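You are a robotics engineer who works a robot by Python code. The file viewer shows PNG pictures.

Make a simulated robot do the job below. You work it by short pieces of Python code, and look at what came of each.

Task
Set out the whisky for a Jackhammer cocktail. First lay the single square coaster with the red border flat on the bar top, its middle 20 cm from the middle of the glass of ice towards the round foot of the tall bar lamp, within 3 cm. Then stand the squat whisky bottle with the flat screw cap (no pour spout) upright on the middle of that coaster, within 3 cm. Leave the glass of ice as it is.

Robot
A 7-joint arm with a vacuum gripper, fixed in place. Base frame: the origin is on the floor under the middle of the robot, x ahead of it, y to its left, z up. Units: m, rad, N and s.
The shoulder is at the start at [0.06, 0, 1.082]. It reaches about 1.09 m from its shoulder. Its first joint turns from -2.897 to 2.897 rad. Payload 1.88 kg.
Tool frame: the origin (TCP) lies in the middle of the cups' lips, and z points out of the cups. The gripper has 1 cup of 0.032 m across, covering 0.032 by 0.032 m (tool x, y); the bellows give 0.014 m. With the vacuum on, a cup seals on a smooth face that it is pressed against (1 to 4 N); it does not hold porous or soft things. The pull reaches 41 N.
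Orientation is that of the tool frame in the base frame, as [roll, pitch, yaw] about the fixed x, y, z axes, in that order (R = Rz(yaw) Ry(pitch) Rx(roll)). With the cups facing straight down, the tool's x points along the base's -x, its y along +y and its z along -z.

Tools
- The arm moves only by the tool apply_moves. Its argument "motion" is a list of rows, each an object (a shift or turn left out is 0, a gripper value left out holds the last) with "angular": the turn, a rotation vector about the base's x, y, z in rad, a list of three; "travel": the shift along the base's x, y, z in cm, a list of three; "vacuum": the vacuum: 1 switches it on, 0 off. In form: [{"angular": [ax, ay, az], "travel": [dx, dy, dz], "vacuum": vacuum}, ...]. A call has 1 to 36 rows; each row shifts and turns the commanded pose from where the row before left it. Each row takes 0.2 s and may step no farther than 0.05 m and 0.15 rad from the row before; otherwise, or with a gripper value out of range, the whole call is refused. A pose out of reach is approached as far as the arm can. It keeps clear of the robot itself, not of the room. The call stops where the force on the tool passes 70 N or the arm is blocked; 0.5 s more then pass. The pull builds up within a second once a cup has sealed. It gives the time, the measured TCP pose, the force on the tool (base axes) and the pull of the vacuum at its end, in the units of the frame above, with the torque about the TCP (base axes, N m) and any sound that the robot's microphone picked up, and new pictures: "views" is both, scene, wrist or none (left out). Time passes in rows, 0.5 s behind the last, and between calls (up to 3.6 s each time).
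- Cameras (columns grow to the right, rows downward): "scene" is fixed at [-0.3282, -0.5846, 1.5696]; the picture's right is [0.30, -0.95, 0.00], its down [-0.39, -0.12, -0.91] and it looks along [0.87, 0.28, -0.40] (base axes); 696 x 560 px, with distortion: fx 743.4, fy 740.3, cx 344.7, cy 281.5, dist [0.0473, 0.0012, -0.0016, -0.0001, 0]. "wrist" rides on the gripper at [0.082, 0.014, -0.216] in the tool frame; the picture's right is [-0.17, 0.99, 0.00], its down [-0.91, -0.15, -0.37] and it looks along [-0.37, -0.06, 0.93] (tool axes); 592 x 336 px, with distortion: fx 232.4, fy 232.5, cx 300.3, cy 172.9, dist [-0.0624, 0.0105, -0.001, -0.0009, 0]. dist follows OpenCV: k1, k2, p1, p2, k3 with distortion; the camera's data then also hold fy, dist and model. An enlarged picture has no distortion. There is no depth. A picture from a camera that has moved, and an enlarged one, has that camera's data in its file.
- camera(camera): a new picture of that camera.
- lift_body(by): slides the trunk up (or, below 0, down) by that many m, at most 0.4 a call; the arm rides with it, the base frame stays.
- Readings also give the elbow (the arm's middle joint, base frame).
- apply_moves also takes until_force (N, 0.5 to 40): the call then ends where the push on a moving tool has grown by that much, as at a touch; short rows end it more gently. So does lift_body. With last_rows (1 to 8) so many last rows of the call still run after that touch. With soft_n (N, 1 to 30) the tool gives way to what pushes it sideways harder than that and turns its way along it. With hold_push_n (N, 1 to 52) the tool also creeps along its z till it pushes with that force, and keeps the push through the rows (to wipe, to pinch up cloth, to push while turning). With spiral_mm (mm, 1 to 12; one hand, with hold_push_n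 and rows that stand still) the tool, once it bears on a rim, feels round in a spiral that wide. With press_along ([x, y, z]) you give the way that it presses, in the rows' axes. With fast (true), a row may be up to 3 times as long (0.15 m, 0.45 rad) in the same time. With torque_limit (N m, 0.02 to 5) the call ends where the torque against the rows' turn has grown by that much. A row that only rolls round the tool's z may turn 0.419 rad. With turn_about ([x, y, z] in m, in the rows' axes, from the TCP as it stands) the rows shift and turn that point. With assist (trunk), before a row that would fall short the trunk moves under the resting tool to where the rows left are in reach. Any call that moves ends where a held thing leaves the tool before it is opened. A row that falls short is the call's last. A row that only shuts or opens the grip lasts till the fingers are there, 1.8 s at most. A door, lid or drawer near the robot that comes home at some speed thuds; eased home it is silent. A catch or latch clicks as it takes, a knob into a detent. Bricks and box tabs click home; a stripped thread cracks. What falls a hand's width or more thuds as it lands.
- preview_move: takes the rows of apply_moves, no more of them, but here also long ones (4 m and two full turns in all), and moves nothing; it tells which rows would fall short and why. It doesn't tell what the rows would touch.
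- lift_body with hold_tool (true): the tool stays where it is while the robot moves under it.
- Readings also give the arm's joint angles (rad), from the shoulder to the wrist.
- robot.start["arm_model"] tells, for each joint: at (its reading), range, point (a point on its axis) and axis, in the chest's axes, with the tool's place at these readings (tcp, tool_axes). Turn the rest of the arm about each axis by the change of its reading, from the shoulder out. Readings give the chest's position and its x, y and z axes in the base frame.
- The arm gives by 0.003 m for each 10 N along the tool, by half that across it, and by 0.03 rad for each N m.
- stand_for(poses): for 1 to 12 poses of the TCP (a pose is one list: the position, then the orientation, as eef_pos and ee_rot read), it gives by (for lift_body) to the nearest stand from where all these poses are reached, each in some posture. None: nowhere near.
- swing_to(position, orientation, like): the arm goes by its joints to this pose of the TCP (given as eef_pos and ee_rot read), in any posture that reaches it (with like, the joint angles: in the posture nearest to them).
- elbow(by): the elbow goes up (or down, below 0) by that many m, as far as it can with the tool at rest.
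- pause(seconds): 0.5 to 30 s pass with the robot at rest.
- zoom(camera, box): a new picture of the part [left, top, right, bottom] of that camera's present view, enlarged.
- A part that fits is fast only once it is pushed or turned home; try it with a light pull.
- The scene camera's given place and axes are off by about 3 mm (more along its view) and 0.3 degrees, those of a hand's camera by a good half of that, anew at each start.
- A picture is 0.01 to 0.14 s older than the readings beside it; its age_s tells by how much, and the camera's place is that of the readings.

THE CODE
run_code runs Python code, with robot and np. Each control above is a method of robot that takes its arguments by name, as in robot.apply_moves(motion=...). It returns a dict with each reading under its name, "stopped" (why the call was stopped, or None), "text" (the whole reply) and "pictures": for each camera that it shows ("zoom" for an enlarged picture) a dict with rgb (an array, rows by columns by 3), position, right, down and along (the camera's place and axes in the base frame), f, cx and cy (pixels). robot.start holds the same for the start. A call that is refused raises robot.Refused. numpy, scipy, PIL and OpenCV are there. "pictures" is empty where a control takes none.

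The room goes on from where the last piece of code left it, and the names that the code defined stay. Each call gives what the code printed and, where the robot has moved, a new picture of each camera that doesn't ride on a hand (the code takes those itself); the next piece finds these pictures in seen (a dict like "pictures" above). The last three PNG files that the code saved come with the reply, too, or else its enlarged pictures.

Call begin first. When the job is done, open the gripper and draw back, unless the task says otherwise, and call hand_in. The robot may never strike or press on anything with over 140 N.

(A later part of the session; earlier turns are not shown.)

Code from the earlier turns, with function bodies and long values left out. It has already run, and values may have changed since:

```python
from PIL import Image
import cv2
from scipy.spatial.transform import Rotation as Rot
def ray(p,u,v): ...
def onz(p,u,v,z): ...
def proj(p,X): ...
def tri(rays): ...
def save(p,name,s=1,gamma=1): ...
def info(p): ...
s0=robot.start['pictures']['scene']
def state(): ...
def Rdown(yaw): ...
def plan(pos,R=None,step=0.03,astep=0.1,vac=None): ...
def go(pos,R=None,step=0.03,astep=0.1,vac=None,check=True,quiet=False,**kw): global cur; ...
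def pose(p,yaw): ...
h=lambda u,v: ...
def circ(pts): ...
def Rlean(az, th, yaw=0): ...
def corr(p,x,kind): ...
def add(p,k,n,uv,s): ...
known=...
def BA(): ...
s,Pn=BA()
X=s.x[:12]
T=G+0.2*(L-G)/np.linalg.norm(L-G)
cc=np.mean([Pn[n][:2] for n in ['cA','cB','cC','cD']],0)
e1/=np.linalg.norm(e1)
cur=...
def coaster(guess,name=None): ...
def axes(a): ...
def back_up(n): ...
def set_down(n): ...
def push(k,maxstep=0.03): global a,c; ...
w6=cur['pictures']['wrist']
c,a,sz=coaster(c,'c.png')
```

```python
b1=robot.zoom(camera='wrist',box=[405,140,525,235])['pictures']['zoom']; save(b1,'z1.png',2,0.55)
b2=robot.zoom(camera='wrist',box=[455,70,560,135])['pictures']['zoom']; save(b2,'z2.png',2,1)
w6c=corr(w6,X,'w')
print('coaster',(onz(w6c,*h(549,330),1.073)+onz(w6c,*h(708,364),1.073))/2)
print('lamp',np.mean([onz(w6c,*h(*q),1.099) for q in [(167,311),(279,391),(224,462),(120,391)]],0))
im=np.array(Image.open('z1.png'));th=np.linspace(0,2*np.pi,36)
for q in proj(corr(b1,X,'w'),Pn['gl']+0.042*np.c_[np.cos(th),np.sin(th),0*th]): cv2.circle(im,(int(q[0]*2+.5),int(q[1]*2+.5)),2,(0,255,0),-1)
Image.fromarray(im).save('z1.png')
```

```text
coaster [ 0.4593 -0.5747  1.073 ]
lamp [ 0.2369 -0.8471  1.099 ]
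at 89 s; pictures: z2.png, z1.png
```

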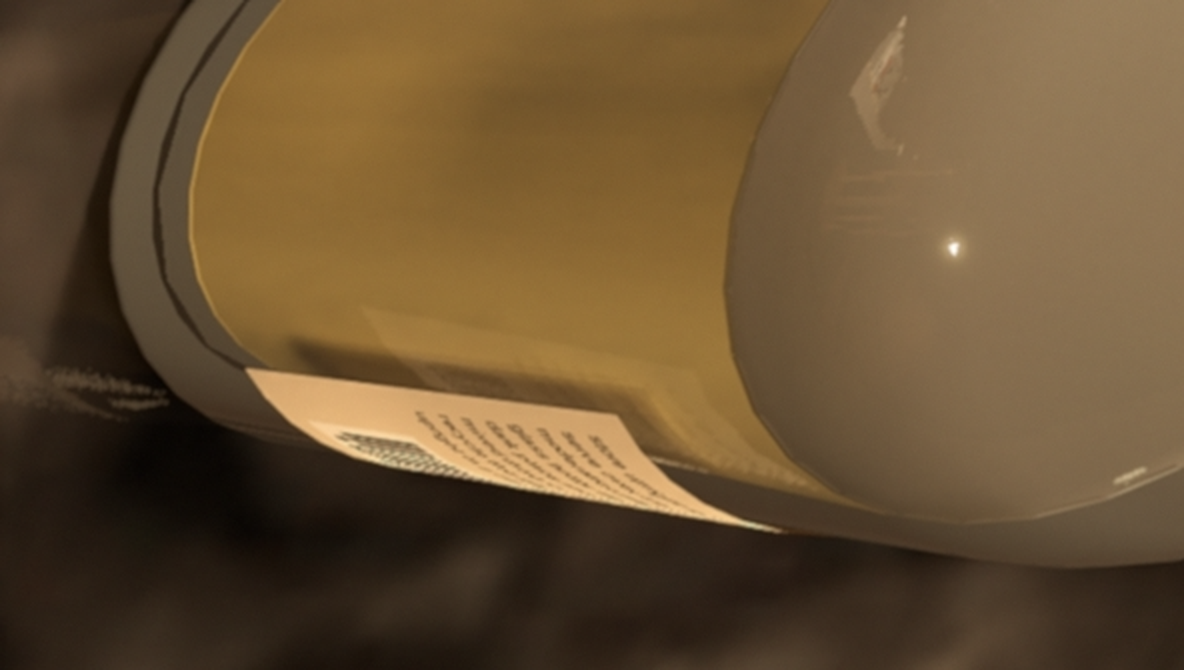

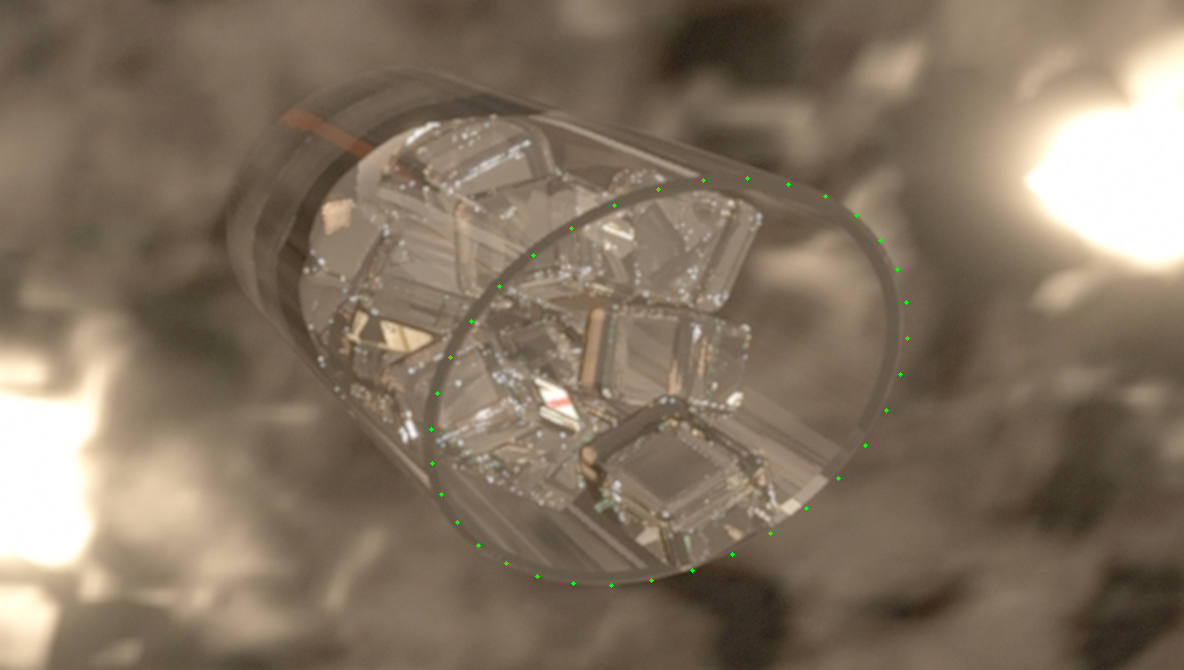

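```python
CO=np.array([0.460,-0.5753])
go([0.34,-0.44,1.30],Rdown(-0.6),step=0.02,quiet=True)
cur=robot.lift_body(by=0.005);print(cur['text'])
az=np.arctan2(CO[1],CO[0]-0.06);ur=np.array([np.cos(az),np.sin(az)])
for back in [0,0.01,0.02]:
  for z in [1.275,1.285,1.295,1.305]:
    for th in range(0,20,1):
        t=robot.preview_move(motion=plan((*(CO-back*ur),z),Rlean(az,np.radians(th)),0.03,0.12))['text']
        if 'every row' in t: print(back,z,th);break
```

```text
clock: 92.3
eef_pos: [0.3388, -0.44, 1.3044]
ee_rot: [3.139, 0.0, 2.544]
force: [0.1, 0.9, 0.0]
ft_torque: [-0.04, 0.04, -0.01]
pull: 0.0
joint angles: [1.007, 0.319, -0.079, 1.189, -0.728, 2.122, -1.14]
elbow: [0.14, -0.1233, 1.5198]
trunk travel left (down, up): [-0.59, 0.0]
chest position: [-0.0001, -0.0007, 1.147]
chest axes: [[1.0, 0.0, -0.0001], [0.0, 1.0, 0.0004], [0.0001, -0.0004, 1.0]]
0 1.275 8
0 1.285 9
0 1.295 10
0 1.305 12
0.01 1.275 6
0.01 1.285 8
0.01 1.295 9
0.01 1.305 10
0.02 1.275 5
0.02 1.285 6
0.02 1.295 7
0.02 1.305 8
at 92 s; pictures: scene
```

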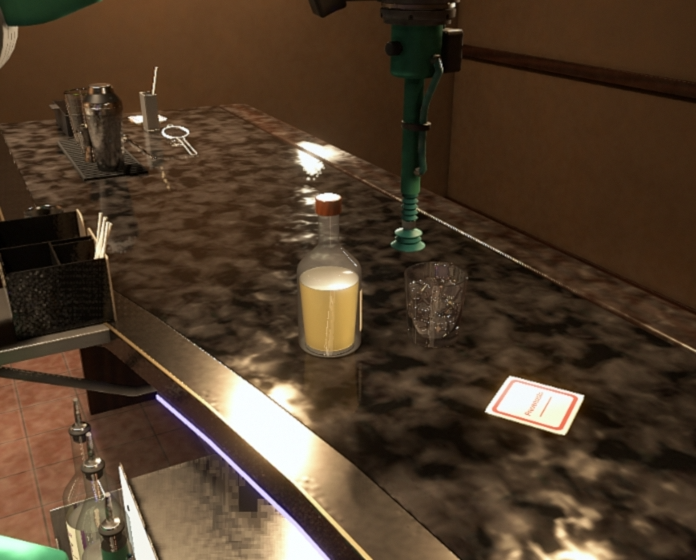

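```python
R10=Rlean(az,np.radians(10))
cap=Pn['cap'].copy()
go([0.38,-0.38,1.335],R10,step=0.02,quiet=True)
go([cap[0]-0.03*ur[0],cap[1]-0.03*ur[1],1.325],R10,step=0.02,views='wrist')
w7=cur['pictures']['wrist'];save(w7,'w.png',2)
q=proj(corr(w7,X,'w'),cap)[0];print(q)
b3=robot.zoom(camera='wrist',box=[int(q[0]-50),int(q[1]-35),int(q[0]+50),int(q[1]+35)])['pictures']['zoom']; save(b3,'z1.png',2)
b4=robot.zoom(camera='scene',box=[270,130,390,226])['pictures']['zoom']; save(b4,'z2.png')
```

```text
clock: 96.7
eef_pos: [0.5188, -0.2691, 1.324]
ee_rot: [3.138, 0.18, 2.182]
force: [-0.9, -1.0, 0.2]
ft_torque: [-0.02, -0.01, -0.01]
pull: 0.0
joint angles: [0.487, 0.194, -0.031, 1.262, -0.682, 1.89, -0.138]
elbow: [0.1536, -0.0519, 1.5317]
joints allow a turn about the tool's z of: [3.142, -2.793]
trunk travel left (down, up): [-0.59, 0.0]
chest position: [0.0002, -0.0003, 1.1469]
chest axes: [[1.0, 0.0, -0.0003], [0.0, 1.0, 0.0001], [0.0003, -0.0001, 1.0]]
[300.681  167.4187]
at 97 s; pictures: scene, w.png, z1.png, z2.png
```

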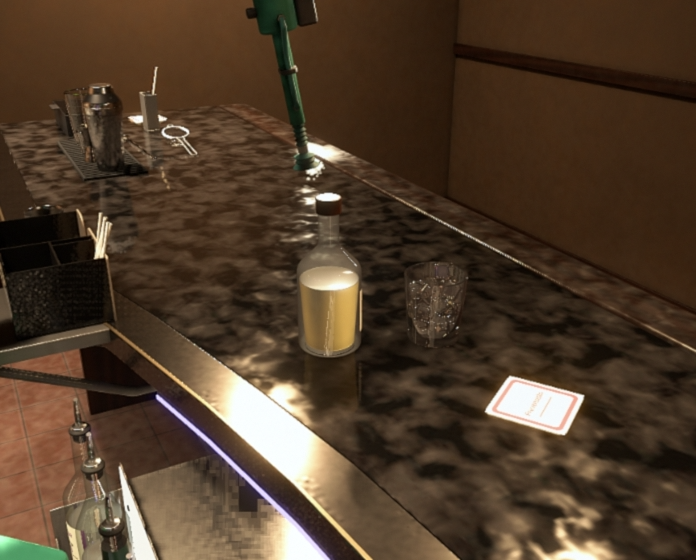

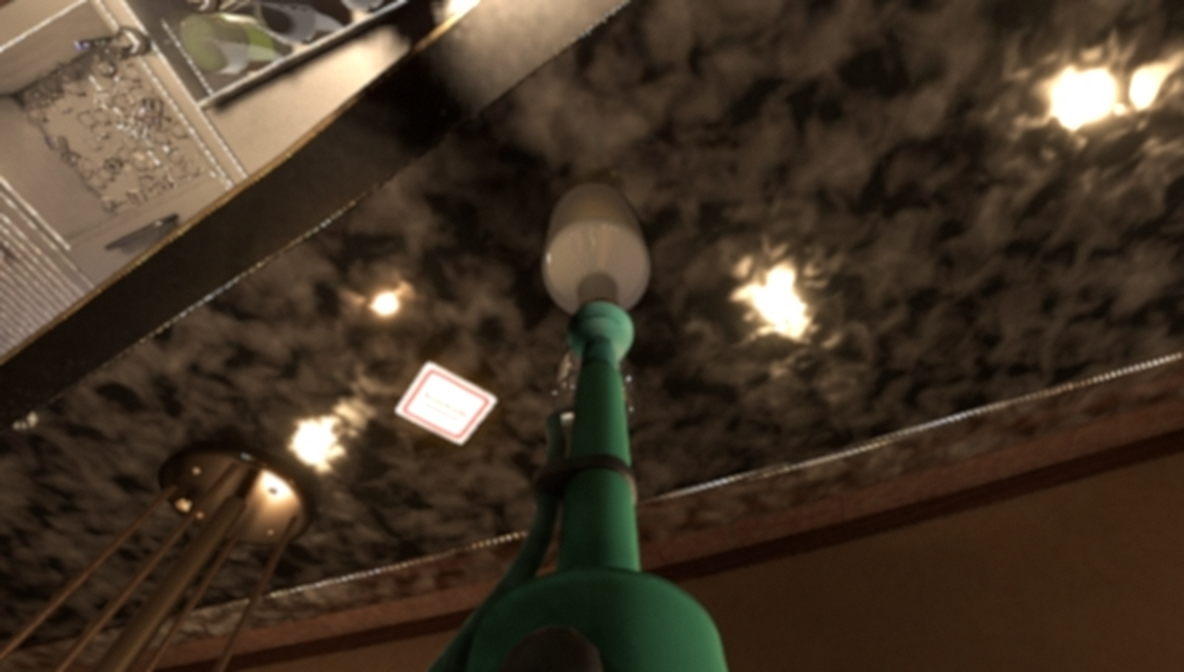

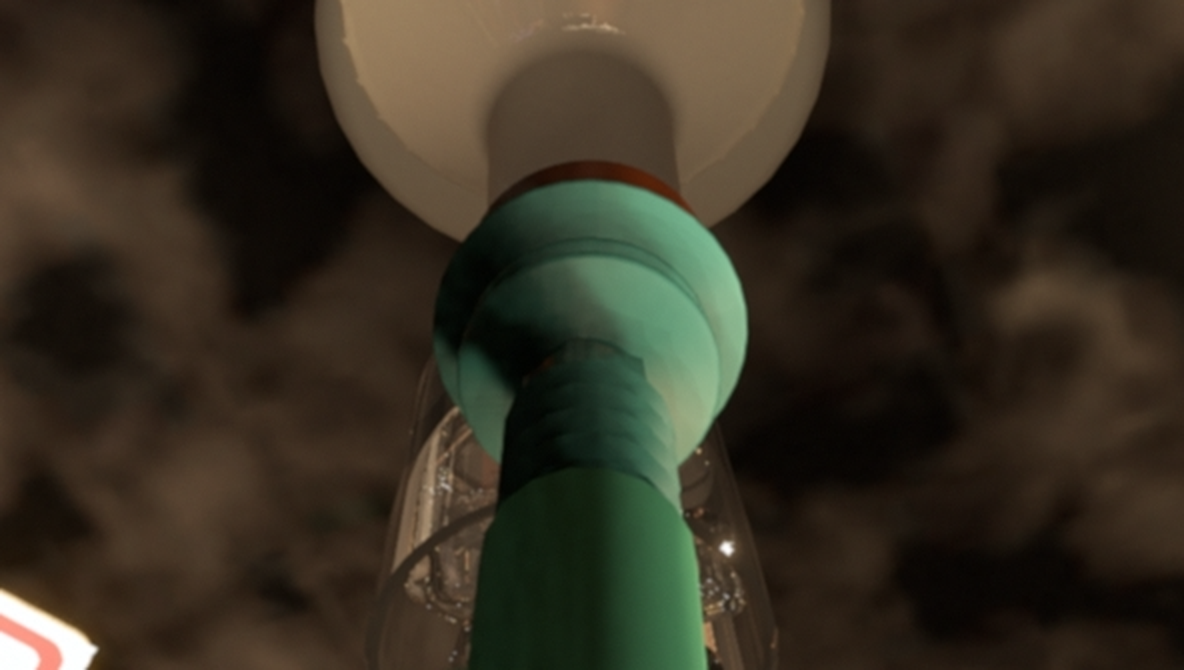

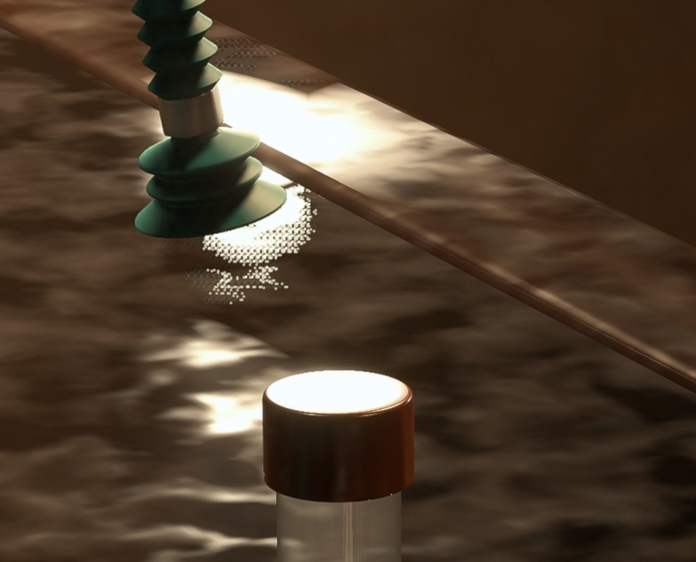

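```python
known['t5']=np.array(cur['eef_pos']);add(b4,'s','t5',(211,211),4);add(b4,'s','cap',(338.5,393),2)
ul=np.array([-ur[1],ur[0]])
go([*(cap[:2]-0.04*ul),1.31],R10,step=0.01,views='wrist')
w8=cur['pictures']['wrist'];t6=np.array(cur['eef_pos'])
q=proj(corr(w8,X,'w'),cap)[0];print(q)
b5=robot.zoom(camera='wrist',box=[int(q[0]-70),int(q[1]-35),int(q[0]+40),int(q[1]+35)])['pictures']['zoom']; save(b5,'z1.png',2)
b6=robot.zoom(camera='scene',box=[270,130,390,226])['pictures']['zoom']; save(b6,'z2.png')
print(proj(corr(b5,X,'w'),[cap,t6])*2+.5,proj(corr(b6,X,'s'),[cap,t6]))
```

```text
clock: 98.3
eef_pos: [0.5001, -0.3159, 1.3091]
ee_rot: [3.14, 0.174, 2.177]
force: [-0.3, -0.4, 0.2]
ft_torque: [0.01, 0.01, 0.03]
pull: 0.1
joint angles: [0.588, 0.204, -0.017, 1.269, -0.646, 1.845, -0.209]
elbow: [0.157, -0.0644, 1.5287]
joints allow a turn about the tool's z of: [3.142, -2.793]
trunk travel left (down, up): [-0.59, 0.0]
chest position: [0.0, -0.0003, 1.1469]
chest axes: [[1.0, 0.0, -0.0002], [0.0, 1.0, 0.0001], [0.0002, -0.0001, 1.0]]
[336.4976 146.9981]
[[736.6401 346.7123]
 [400.6057 514.1331]] [[339.9376 392.3525]
 [390.4099 324.079 ]]
at 98 s; pictures: scene, z1.png, z2.png
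```

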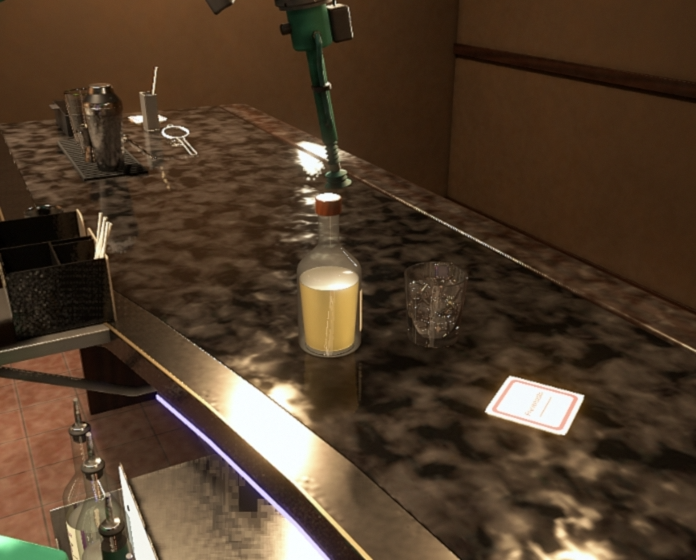

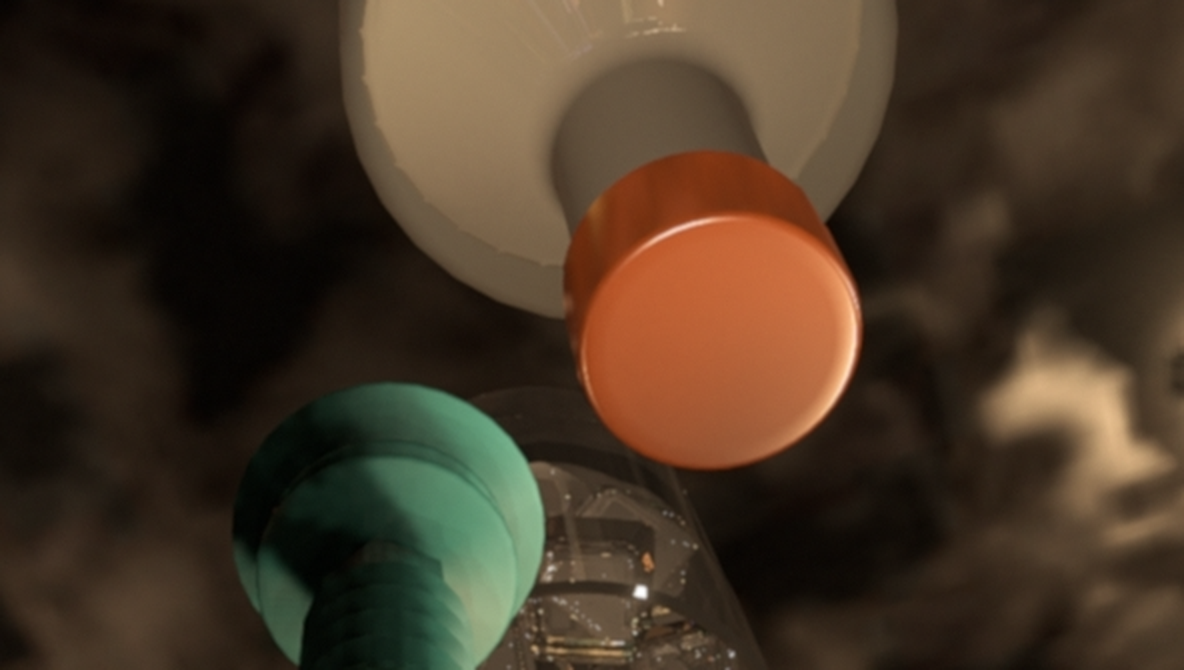

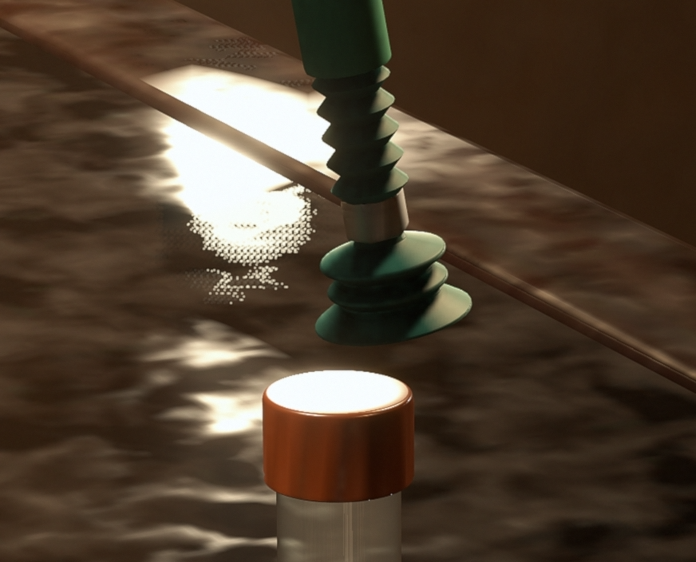

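```python
b5c,b6c,b4c=corr(b5,X,'w'),corr(b6,X,'s'),corr(b4,X,'s')
ow=np.array(h(389,526))-proj(b5c,t6)[0];os_=np.array([393.5,313])-proj(b6c,t6)[0];print(ow,os_,np.array([211,211])-proj(b4c,known['t5'])[0])
capr,e=tri([ray(b5c,*(np.array(h(721,341))-ow)),ray(b6c,*(np.array([338.5,393])-os_))]);print(capr,e)
known['t6']=t6;add(b6,'s','t6',(393.5,313),3);add(b5,'w','t6',h(389,526),2);add(b5,'w','cap',h(721,341),2)
s,Pn=BA();X=s.x[:12];print(X,Pn['cap'],Pn['gl'])
cap=(capr+Pn['cap'])/2
go([cap[0],cap[1],cap[2]+0.012],R10,step=0.005)
def look(pt):
    w=robot.camera(camera='wrist')['pictures']['wrist']
    zw=robot.zoom(camera='wrist',box=[250,115,350,195])['pictures']['zoom']; save(zw,'z1.png',1.5)
    q=proj(corr(s0,X,'s'),pt)[0]
    zs=robot.zoom(camera='scene',box=[int(q[0]-58),int(q[1]-55),int(q[0]+58),int(q[1]+39)])['pictures']['zoom']; save(zs,'z2.png')
    return zw,zs
zw,zs=look(cap)
```

```text
[-5.8028  5.9335] [  3.0901 -11.079 ] [ 2.149  -2.6075]
[ 0.5329 -0.2925  1.2795] [2.3676640074010153e-05, 2.3676640074002123e-05]
[ 0.0013  0.0007  0.0044 -0.0033 -0.     -0.001   0.0021  0.0019 -0.0001
 -0.0029 -0.0022  0.0004] [ 0.5321 -0.2928  1.2814] [ 0.5935 -0.4241  1.1677]
clock: 100.5
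eef_pos: [0.5326, -0.2947, 1.2931]
ee_rot: [3.141, 0.174, 2.177]
force: [0.9, -0.3, 0.1]
ft_torque: [-0.01, 0.0, 0.01]
pull: 0.0
joint angles: [0.513, 0.23, 0.0, 1.258, -0.642, 1.808, -0.113]
elbow: [0.1704, -0.0635, 1.5249]
joints allow a turn about the tool's z of: [3.142, -2.793]
trunk travel left (down, up): [-0.59, 0.0]
chest position: [0.0002, -0.0003, 1.1469]
chest axes: [[1.0, 0.0, -0.0003], [0.0, 1.0, 0.0], [0.0003, 0.0, 1.0]]
at 100 s; pictures: scene, z1.png, z2.png
```

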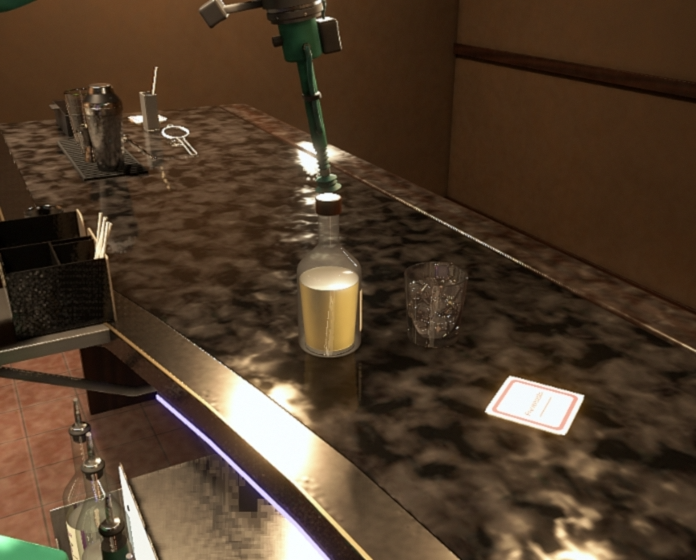

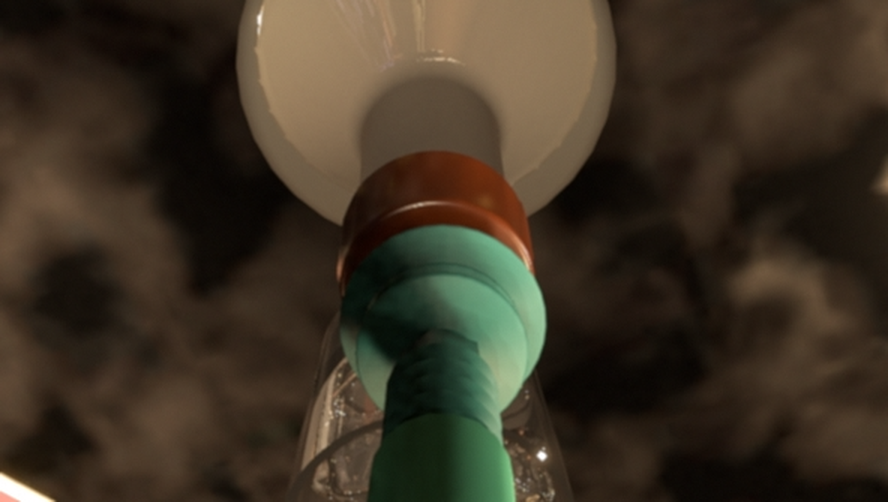

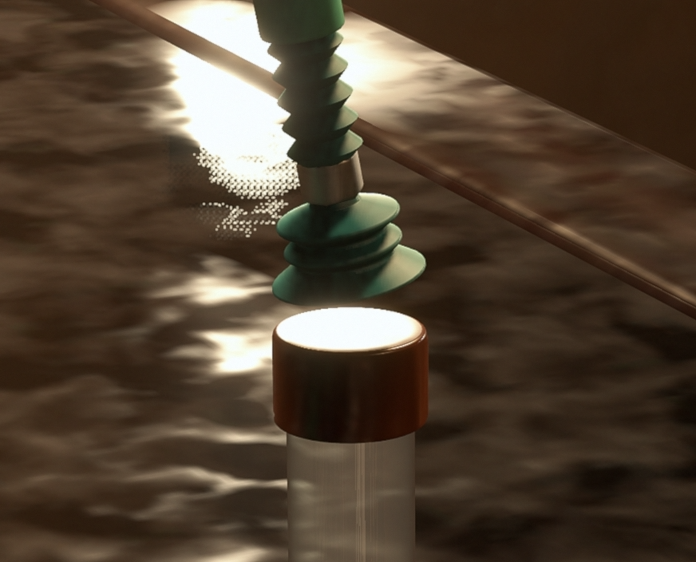

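```python
tz=R10.as_matrix()[:,2]
pc=np.array([0.5322,-0.2945,1.2825])
go(pc+[0,0,0.003],R10,step=0.002,vac=1,quiet=True);print(cur['eef_pos'],cur['force'],cur['pull'])
for d in [0,0.003,0.006,0.009,0.012]:
    rows=plan(pc+d*tz,R10,step=0.002,vac=1)+[{"travel":[0,0,0]}]*6
    cur=robot.apply_moves(motion=rows)
    print(cur['eef_pos'],cur['mean force'],cur['pull'],cur['stopped'])
    if cur['pull']>3 or cur['mean force'][2]>4: break
zw,zs=look(cap)
```

```text
[0.5311, -0.2936, 1.2861] [0.1, 0.4, 0.7] 0.1
[0.5325, -0.2925, 1.2817] [0.47, -0.24, 0.13] 40.7 None
at 104 s; pictures: scene, z1.png, z2.png
```

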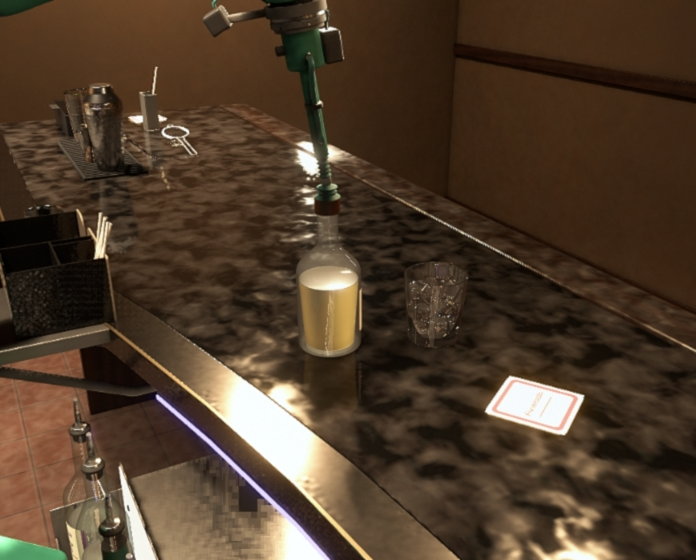

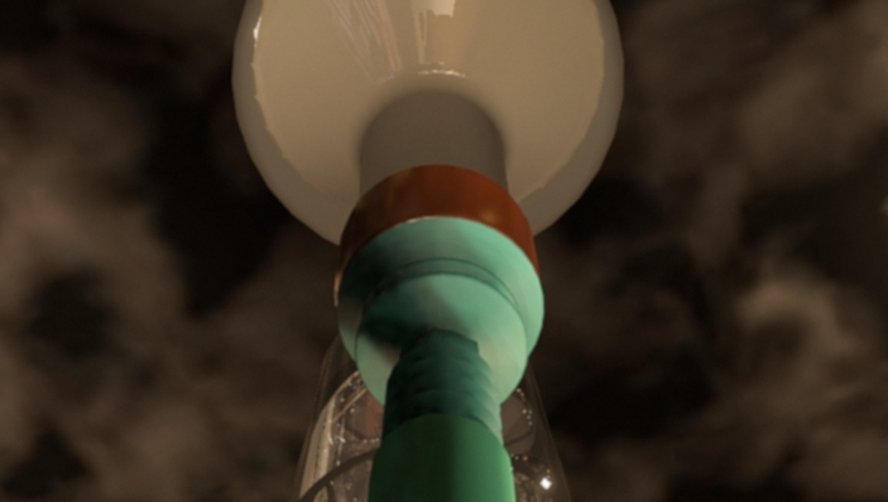

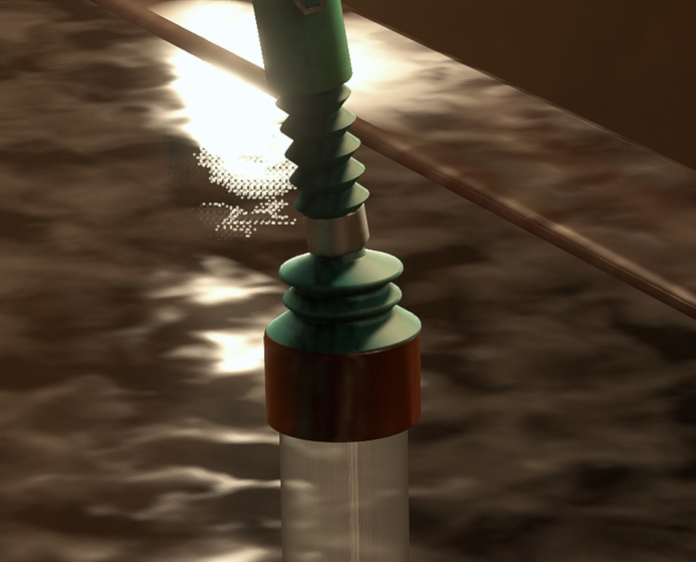

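```python
p=np.array(cur['eef_pos'])
rows=plan(p+[0,0,0.016],R10,step=0.002,vac=1)+[{"travel":[0,0,0]}]*8
cur=robot.apply_moves(motion=rows);print(cur['text'])
zb=robot.zoom(camera='scene',box=[270,180,490,370])['pictures']['zoom']; save(zb,'z1.png')
save(robot.camera(camera='wrist')['pictures']['wrist'],'w.png',2)
```

```text
clock: 107.4
eef_pos: [0.5334, -0.2935, 1.298]
ee_rot: [-3.138, 0.187, 2.182]
force: [1.1, -1.6, -8.2]
mean force: [0.6, -0.83, -8.08]
ft_torque: [0.11, 0.08, -0.01]
pull: 41.1
joint angles: [0.511, 0.232, -0.003, 1.248, -0.648, 1.808, -0.12]
elbow: [0.1727, -0.0631, 1.523]
joints allow a turn about the tool's z of: [3.142, -2.793]
trunk travel left (down, up): [-0.59, 0.0]
chest position: [0.0006, 0.0002, 1.1474]
chest axes: [[1.0, 0.0, 0.0004], [0.0, 1.0, -0.0003], [-0.0004, 0.0003, 1.0]]
at 107 s; pictures: scene, z1.png, w.png
```

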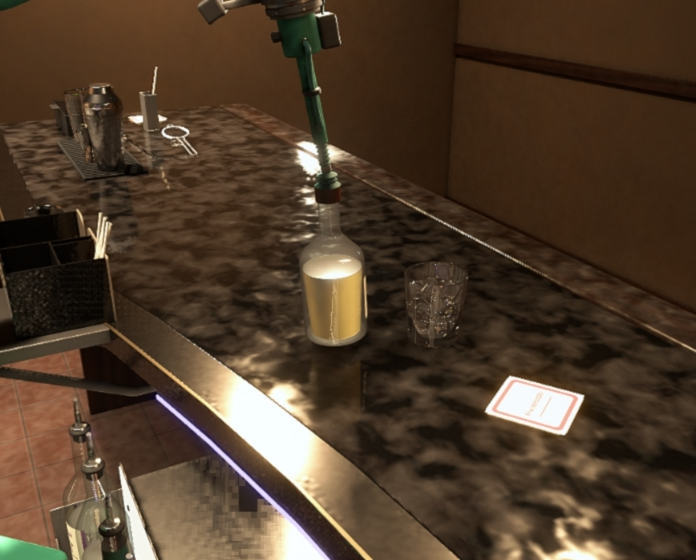

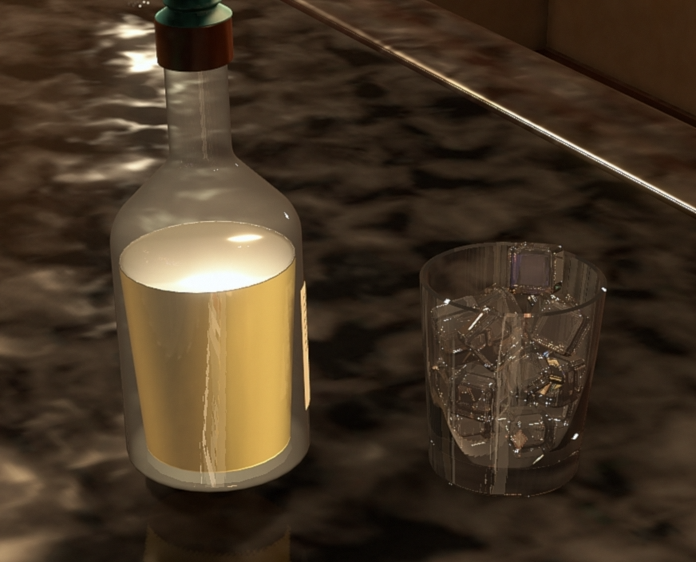

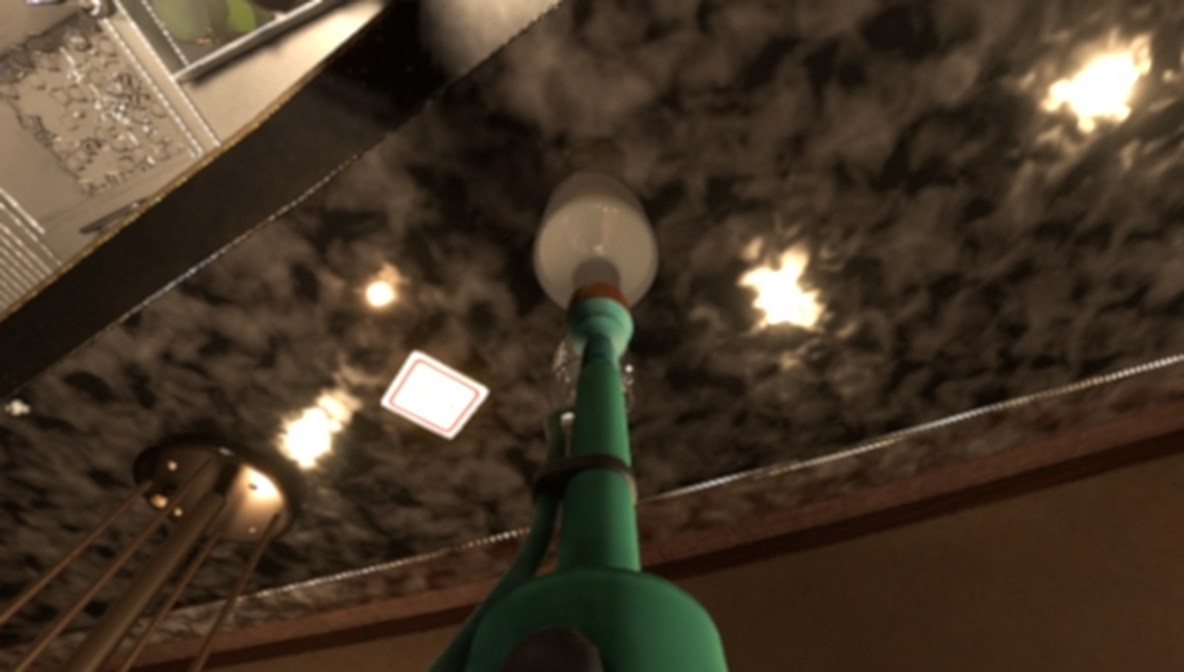

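```python
def smooth(pos,R,n,vac=1,tail=3,**kw):
    global cur
    p0=np.array(cur['eef_pos']);R0=Rot.from_euler('xyz',cur['ee_rot'])
    dp=np.array(pos)-p0;rv=(R*R0.inv()).as_rotvec() if R is not None else np.zeros(3)
    w=np.diff((1-np.cos(np.linspace(0,np.pi,n+1)))/2)
    rows=[{"angular":(rv*k).tolist(),"travel":(dp*k*100).tolist(),"vacuum":vac} for k in w]+[{"travel":[0,0,0]}]*tail
    t=robot.preview_move(motion=rows)['text']
    if 'would fall short' in t: raise RuntimeError(t)
    cur=robot.apply_moves(motion=rows,**kw)
    print(cur['eef_pos'],cur['ee_rot'],cur.get('mean force',cur['force']),cur['ft_torque'],cur['pull'],cur['stopped'])
smooth([0.44,-0.34,1.302],R10,14)
assert cur['pull']>30
smooth([0.395,-0.48,1.302],R10,18)
print(cur['text'])
save(robot.camera(camera='wrist')['pictures']['wrist'],'w.png',2)
```

```text
[0.4408, -0.3409, 1.3022] [-3.14, 0.176, 2.18] [1.1, -0.76, -7.93] [0.1, 0.08, 0.0] 40.3 None
[0.3939, -0.4794, 1.3013] [3.14, 0.173, 2.179] [0.89, -0.58, -8.12] [0.13, 0.09, 0.01] 41.0 None
clock: 115.6
eef_pos: [0.3939, -0.4794, 1.3013]
ee_rot: [3.14, 0.173, 2.179]
force: [0.7, -0.2, -7.7]
mean force: [0.89, -0.58, -8.12]
ft_torque: [0.13, 0.09, 0.01]
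pull: 41.0
joint angles: [0.962, 0.323, -0.024, 1.138, -0.592, 1.861, -0.59]
elbow: [0.153, -0.1308, 1.5122]
joints allow a turn about the tool's z of: [3.491, -2.269]
trunk travel left (down, up): [-0.59, 0.0]
chest position: [0.0006, 0.0001, 1.1474]
chest axes: [[1.0, 0.0, 0.0004], [0.0, 1.0, -0.0002], [-0.0004, 0.0002, 1.0]]
at 116 s; pictures: scene, w.png
```

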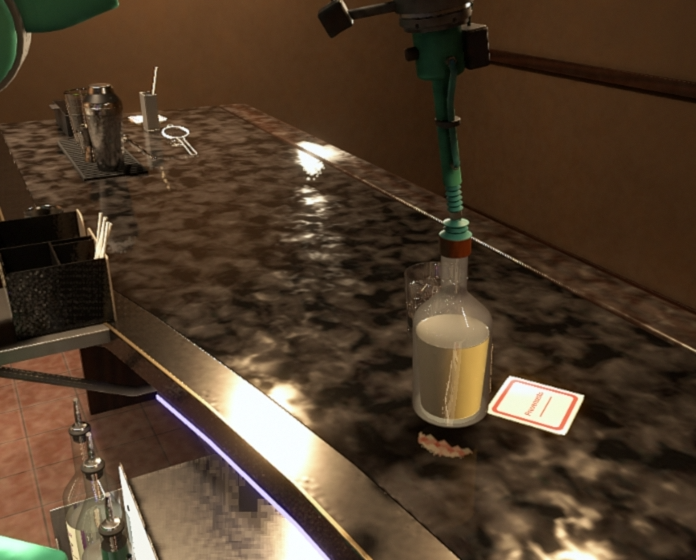

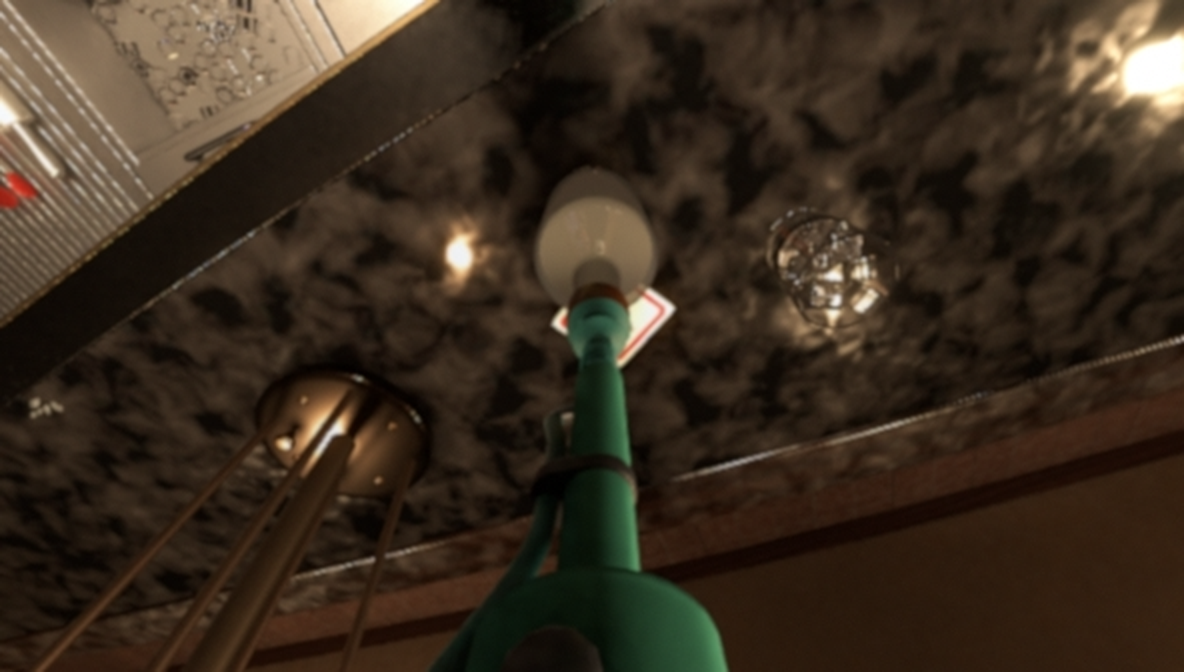

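```python
tp=CO-0.011*ur
smooth([*tp,1.298],R10,18,tail=6)
print(cur['text'])
zb=robot.zoom(camera='scene',box=[450,210,630,450])['pictures']['zoom']; save(zb,'z1.png',1.5)
zc=robot.zoom(camera='scene',box=[470,340,600,445])['pictures']['zoom']; save(zc,'z2.png')
save(robot.camera(camera='wrist')['pictures']['wrist'],'w.png',2)
```

```text
[0.4539, -0.5671, 1.2985] [3.14, 0.173, 2.179] [0.72, -0.82, -8.1] [0.09, 0.04, -0.02] 40.5 None
clock: 120.5
eef_pos: [0.4539, -0.5671, 1.2985]
ee_rot: [3.14, 0.173, 2.179]
force: [-0.2, -1.4, -7.9]
mean force: [0.72, -0.82, -8.1]
ft_torque: [0.09, 0.04, -0.02]
pull: 40.5
joint angles: [0.963, 0.867, -0.19, 0.463, -0.85, 2.311, -0.848]
elbow: [0.2343, -0.2528, 1.4023]
joints allow a turn about the tool's z of: [4.189, -2.094]
trunk travel left (down, up): [-0.59, 0.0]
chest position: [0.0008, -0.0001, 1.1474]
chest axes: [[1.0, 0.0, 0.0002], [0.0, 1.0, 0.0001], [-0.0002, -0.0001, 1.0]]
at 121 s; pictures: scene, z1.png, z2.png, w.png
```

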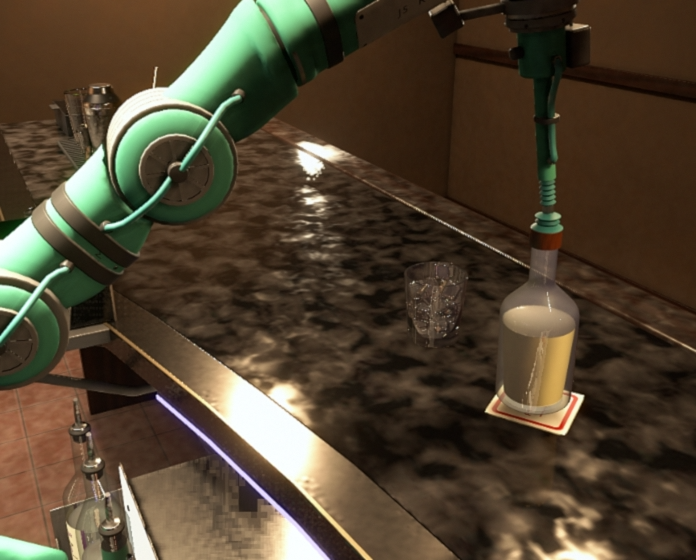

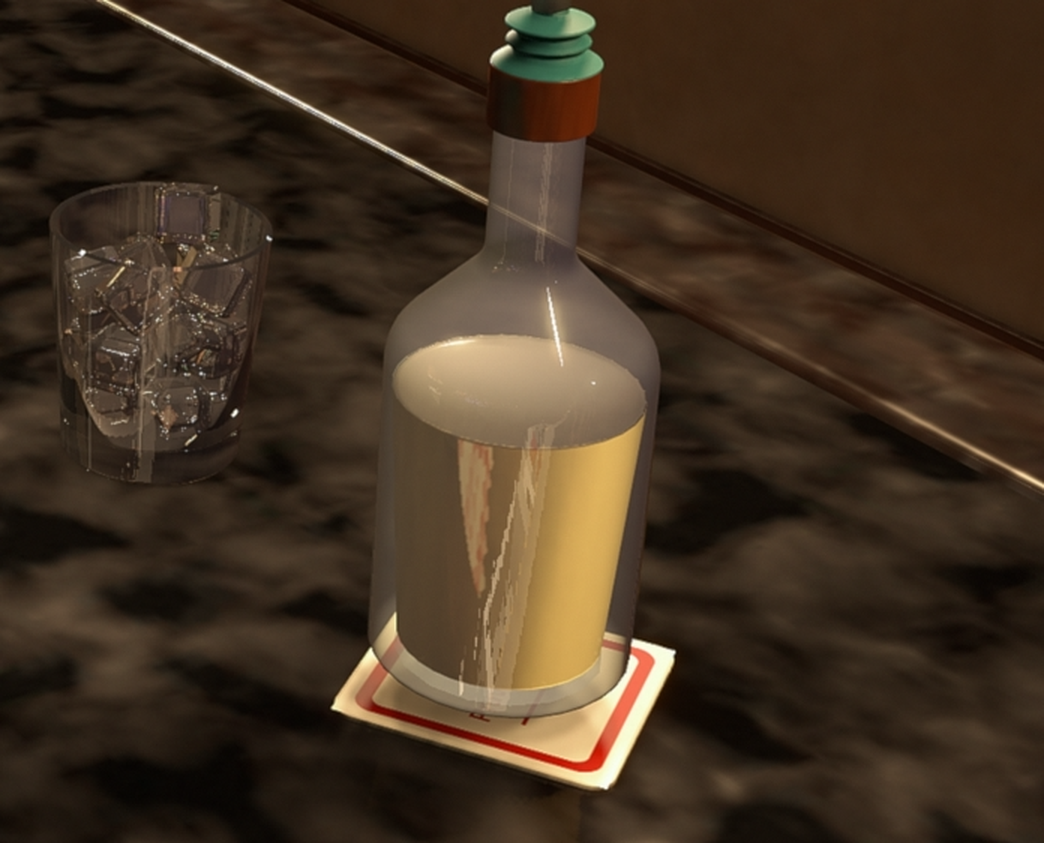

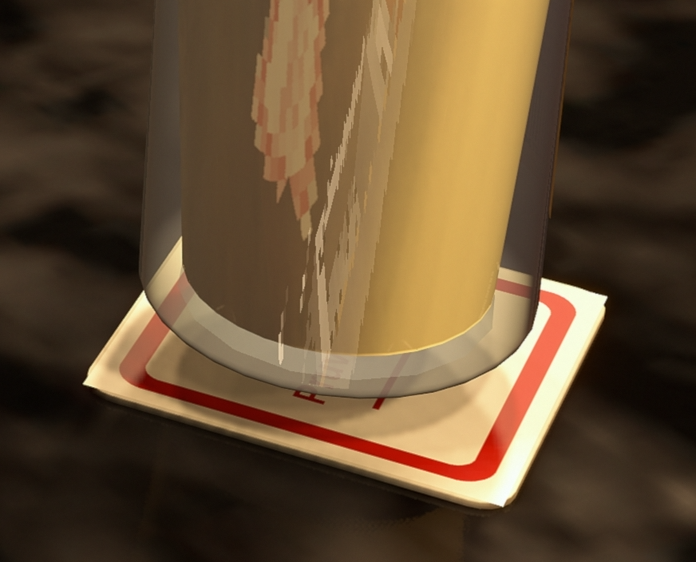

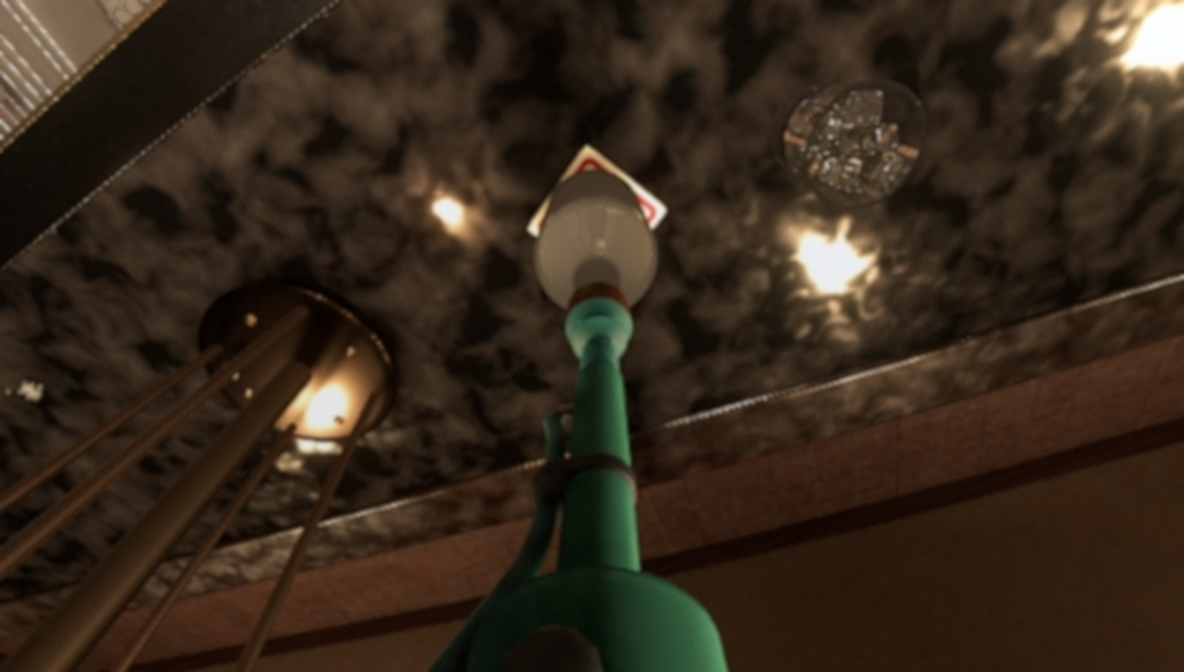

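```python
tp=np.array(cur['eef_pos'][:2])
for z in [1.292,1.289,1.287,1.285,1.283]:
    smooth([*tp,z],R10,4,tail=4)
    if cur['mean force'][2]>-6.5: break
zc=robot.zoom(camera='scene',box=[470,340,600,445])['pictures']['zoom']; save(zc,'z2.png')
```

```text
[0.4537, -0.5667, 1.2923] [-3.138, 0.176, 2.181] [0.96, -0.57, -8.36] [0.12, 0.07, 0.0] 40.5 None
[0.4539, -0.5666, 1.2874] [-3.138, 0.176, 2.181] [1.05, -0.72, -7.97] [0.13, 0.05, 0.0] 41.0 None
[0.4535, -0.5671, 1.287] [3.139, 0.173, 2.172] [1.01, -0.9, -7.99] [0.1, 0.08, -0.01] 40.7 None
[0.4548, -0.567, 1.2859] [3.14, 0.176, 2.178] [1.22, -0.64, -8.12] [0.08, 0.07, -0.02] 39.9 None
[0.4534, -0.5666, 1.2857] [3.138, 0.176, 2.178] [1.63, -1.29, -0.81] [0.12, 0.07, 0.01] 40.9 None
at 129 s; pictures: scene, z2.png
```

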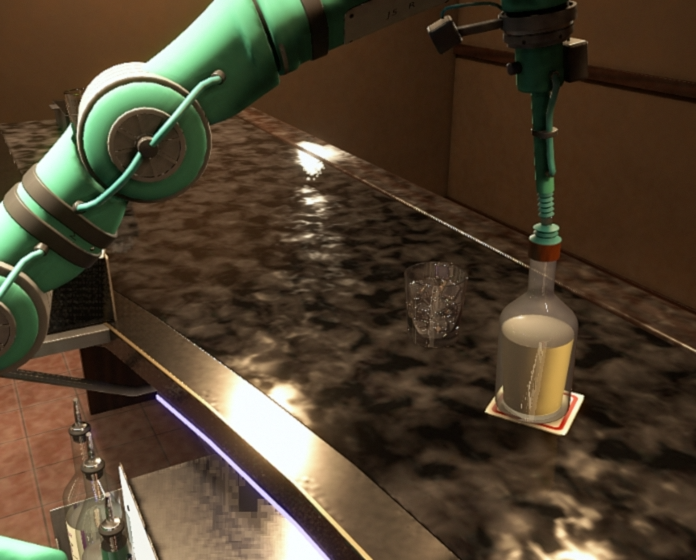

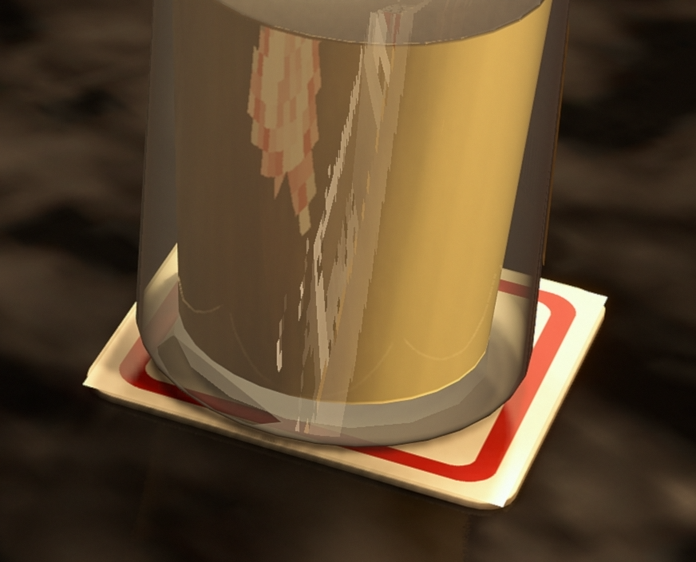

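```python
zcc=corr(zc,X,'s')
print('base',circ(np.array([onz(zcc,*q,1.077) for q in [(141,345),(165,385),(230,425),(330,445),(430,440),(500,408),(526,374)]])))
for d in [0.005,0.009]:
    smooth([*(tp+d*ur),1.2835 if d<0.006 else 1.282],R10,5,tail=5)
zc=robot.zoom(camera='scene',box=[470,340,600,445])['pictures']['zoom']; save(zc,'z2.png')
zb=robot.zoom(camera='scene',box=[450,210,630,450])['pictures']['zoom']; save(zb,'z1.png',1.5)
zbc=corr(zb,X,'s')
print(proj(zbc,[[*cur['eef_pos'][:2],1.284],[*cur['eef_pos'][:2],1.075]])*1.5)
```

```text
base (array([ 0.4534, -0.5694]), np.float64(0.04240908897508474), np.float64(0.001308806980715664))
[0.4561, -0.5703, 1.2844] [3.139, 0.169, 2.182] [1.44, -0.91, 3.49] [0.21, 0.18, 0.02] 40.7 None
[0.4581, -0.5733, 1.2828] [-3.14, 0.171, 2.174] [1.1, -0.26, 4.5] [0.37, 0.21, 0.0] 40.3 None
[[572.6173 100.7259]
 [501.7942 677.3001]]
at 134 s; pictures: scene, z2.png, z1.png
```

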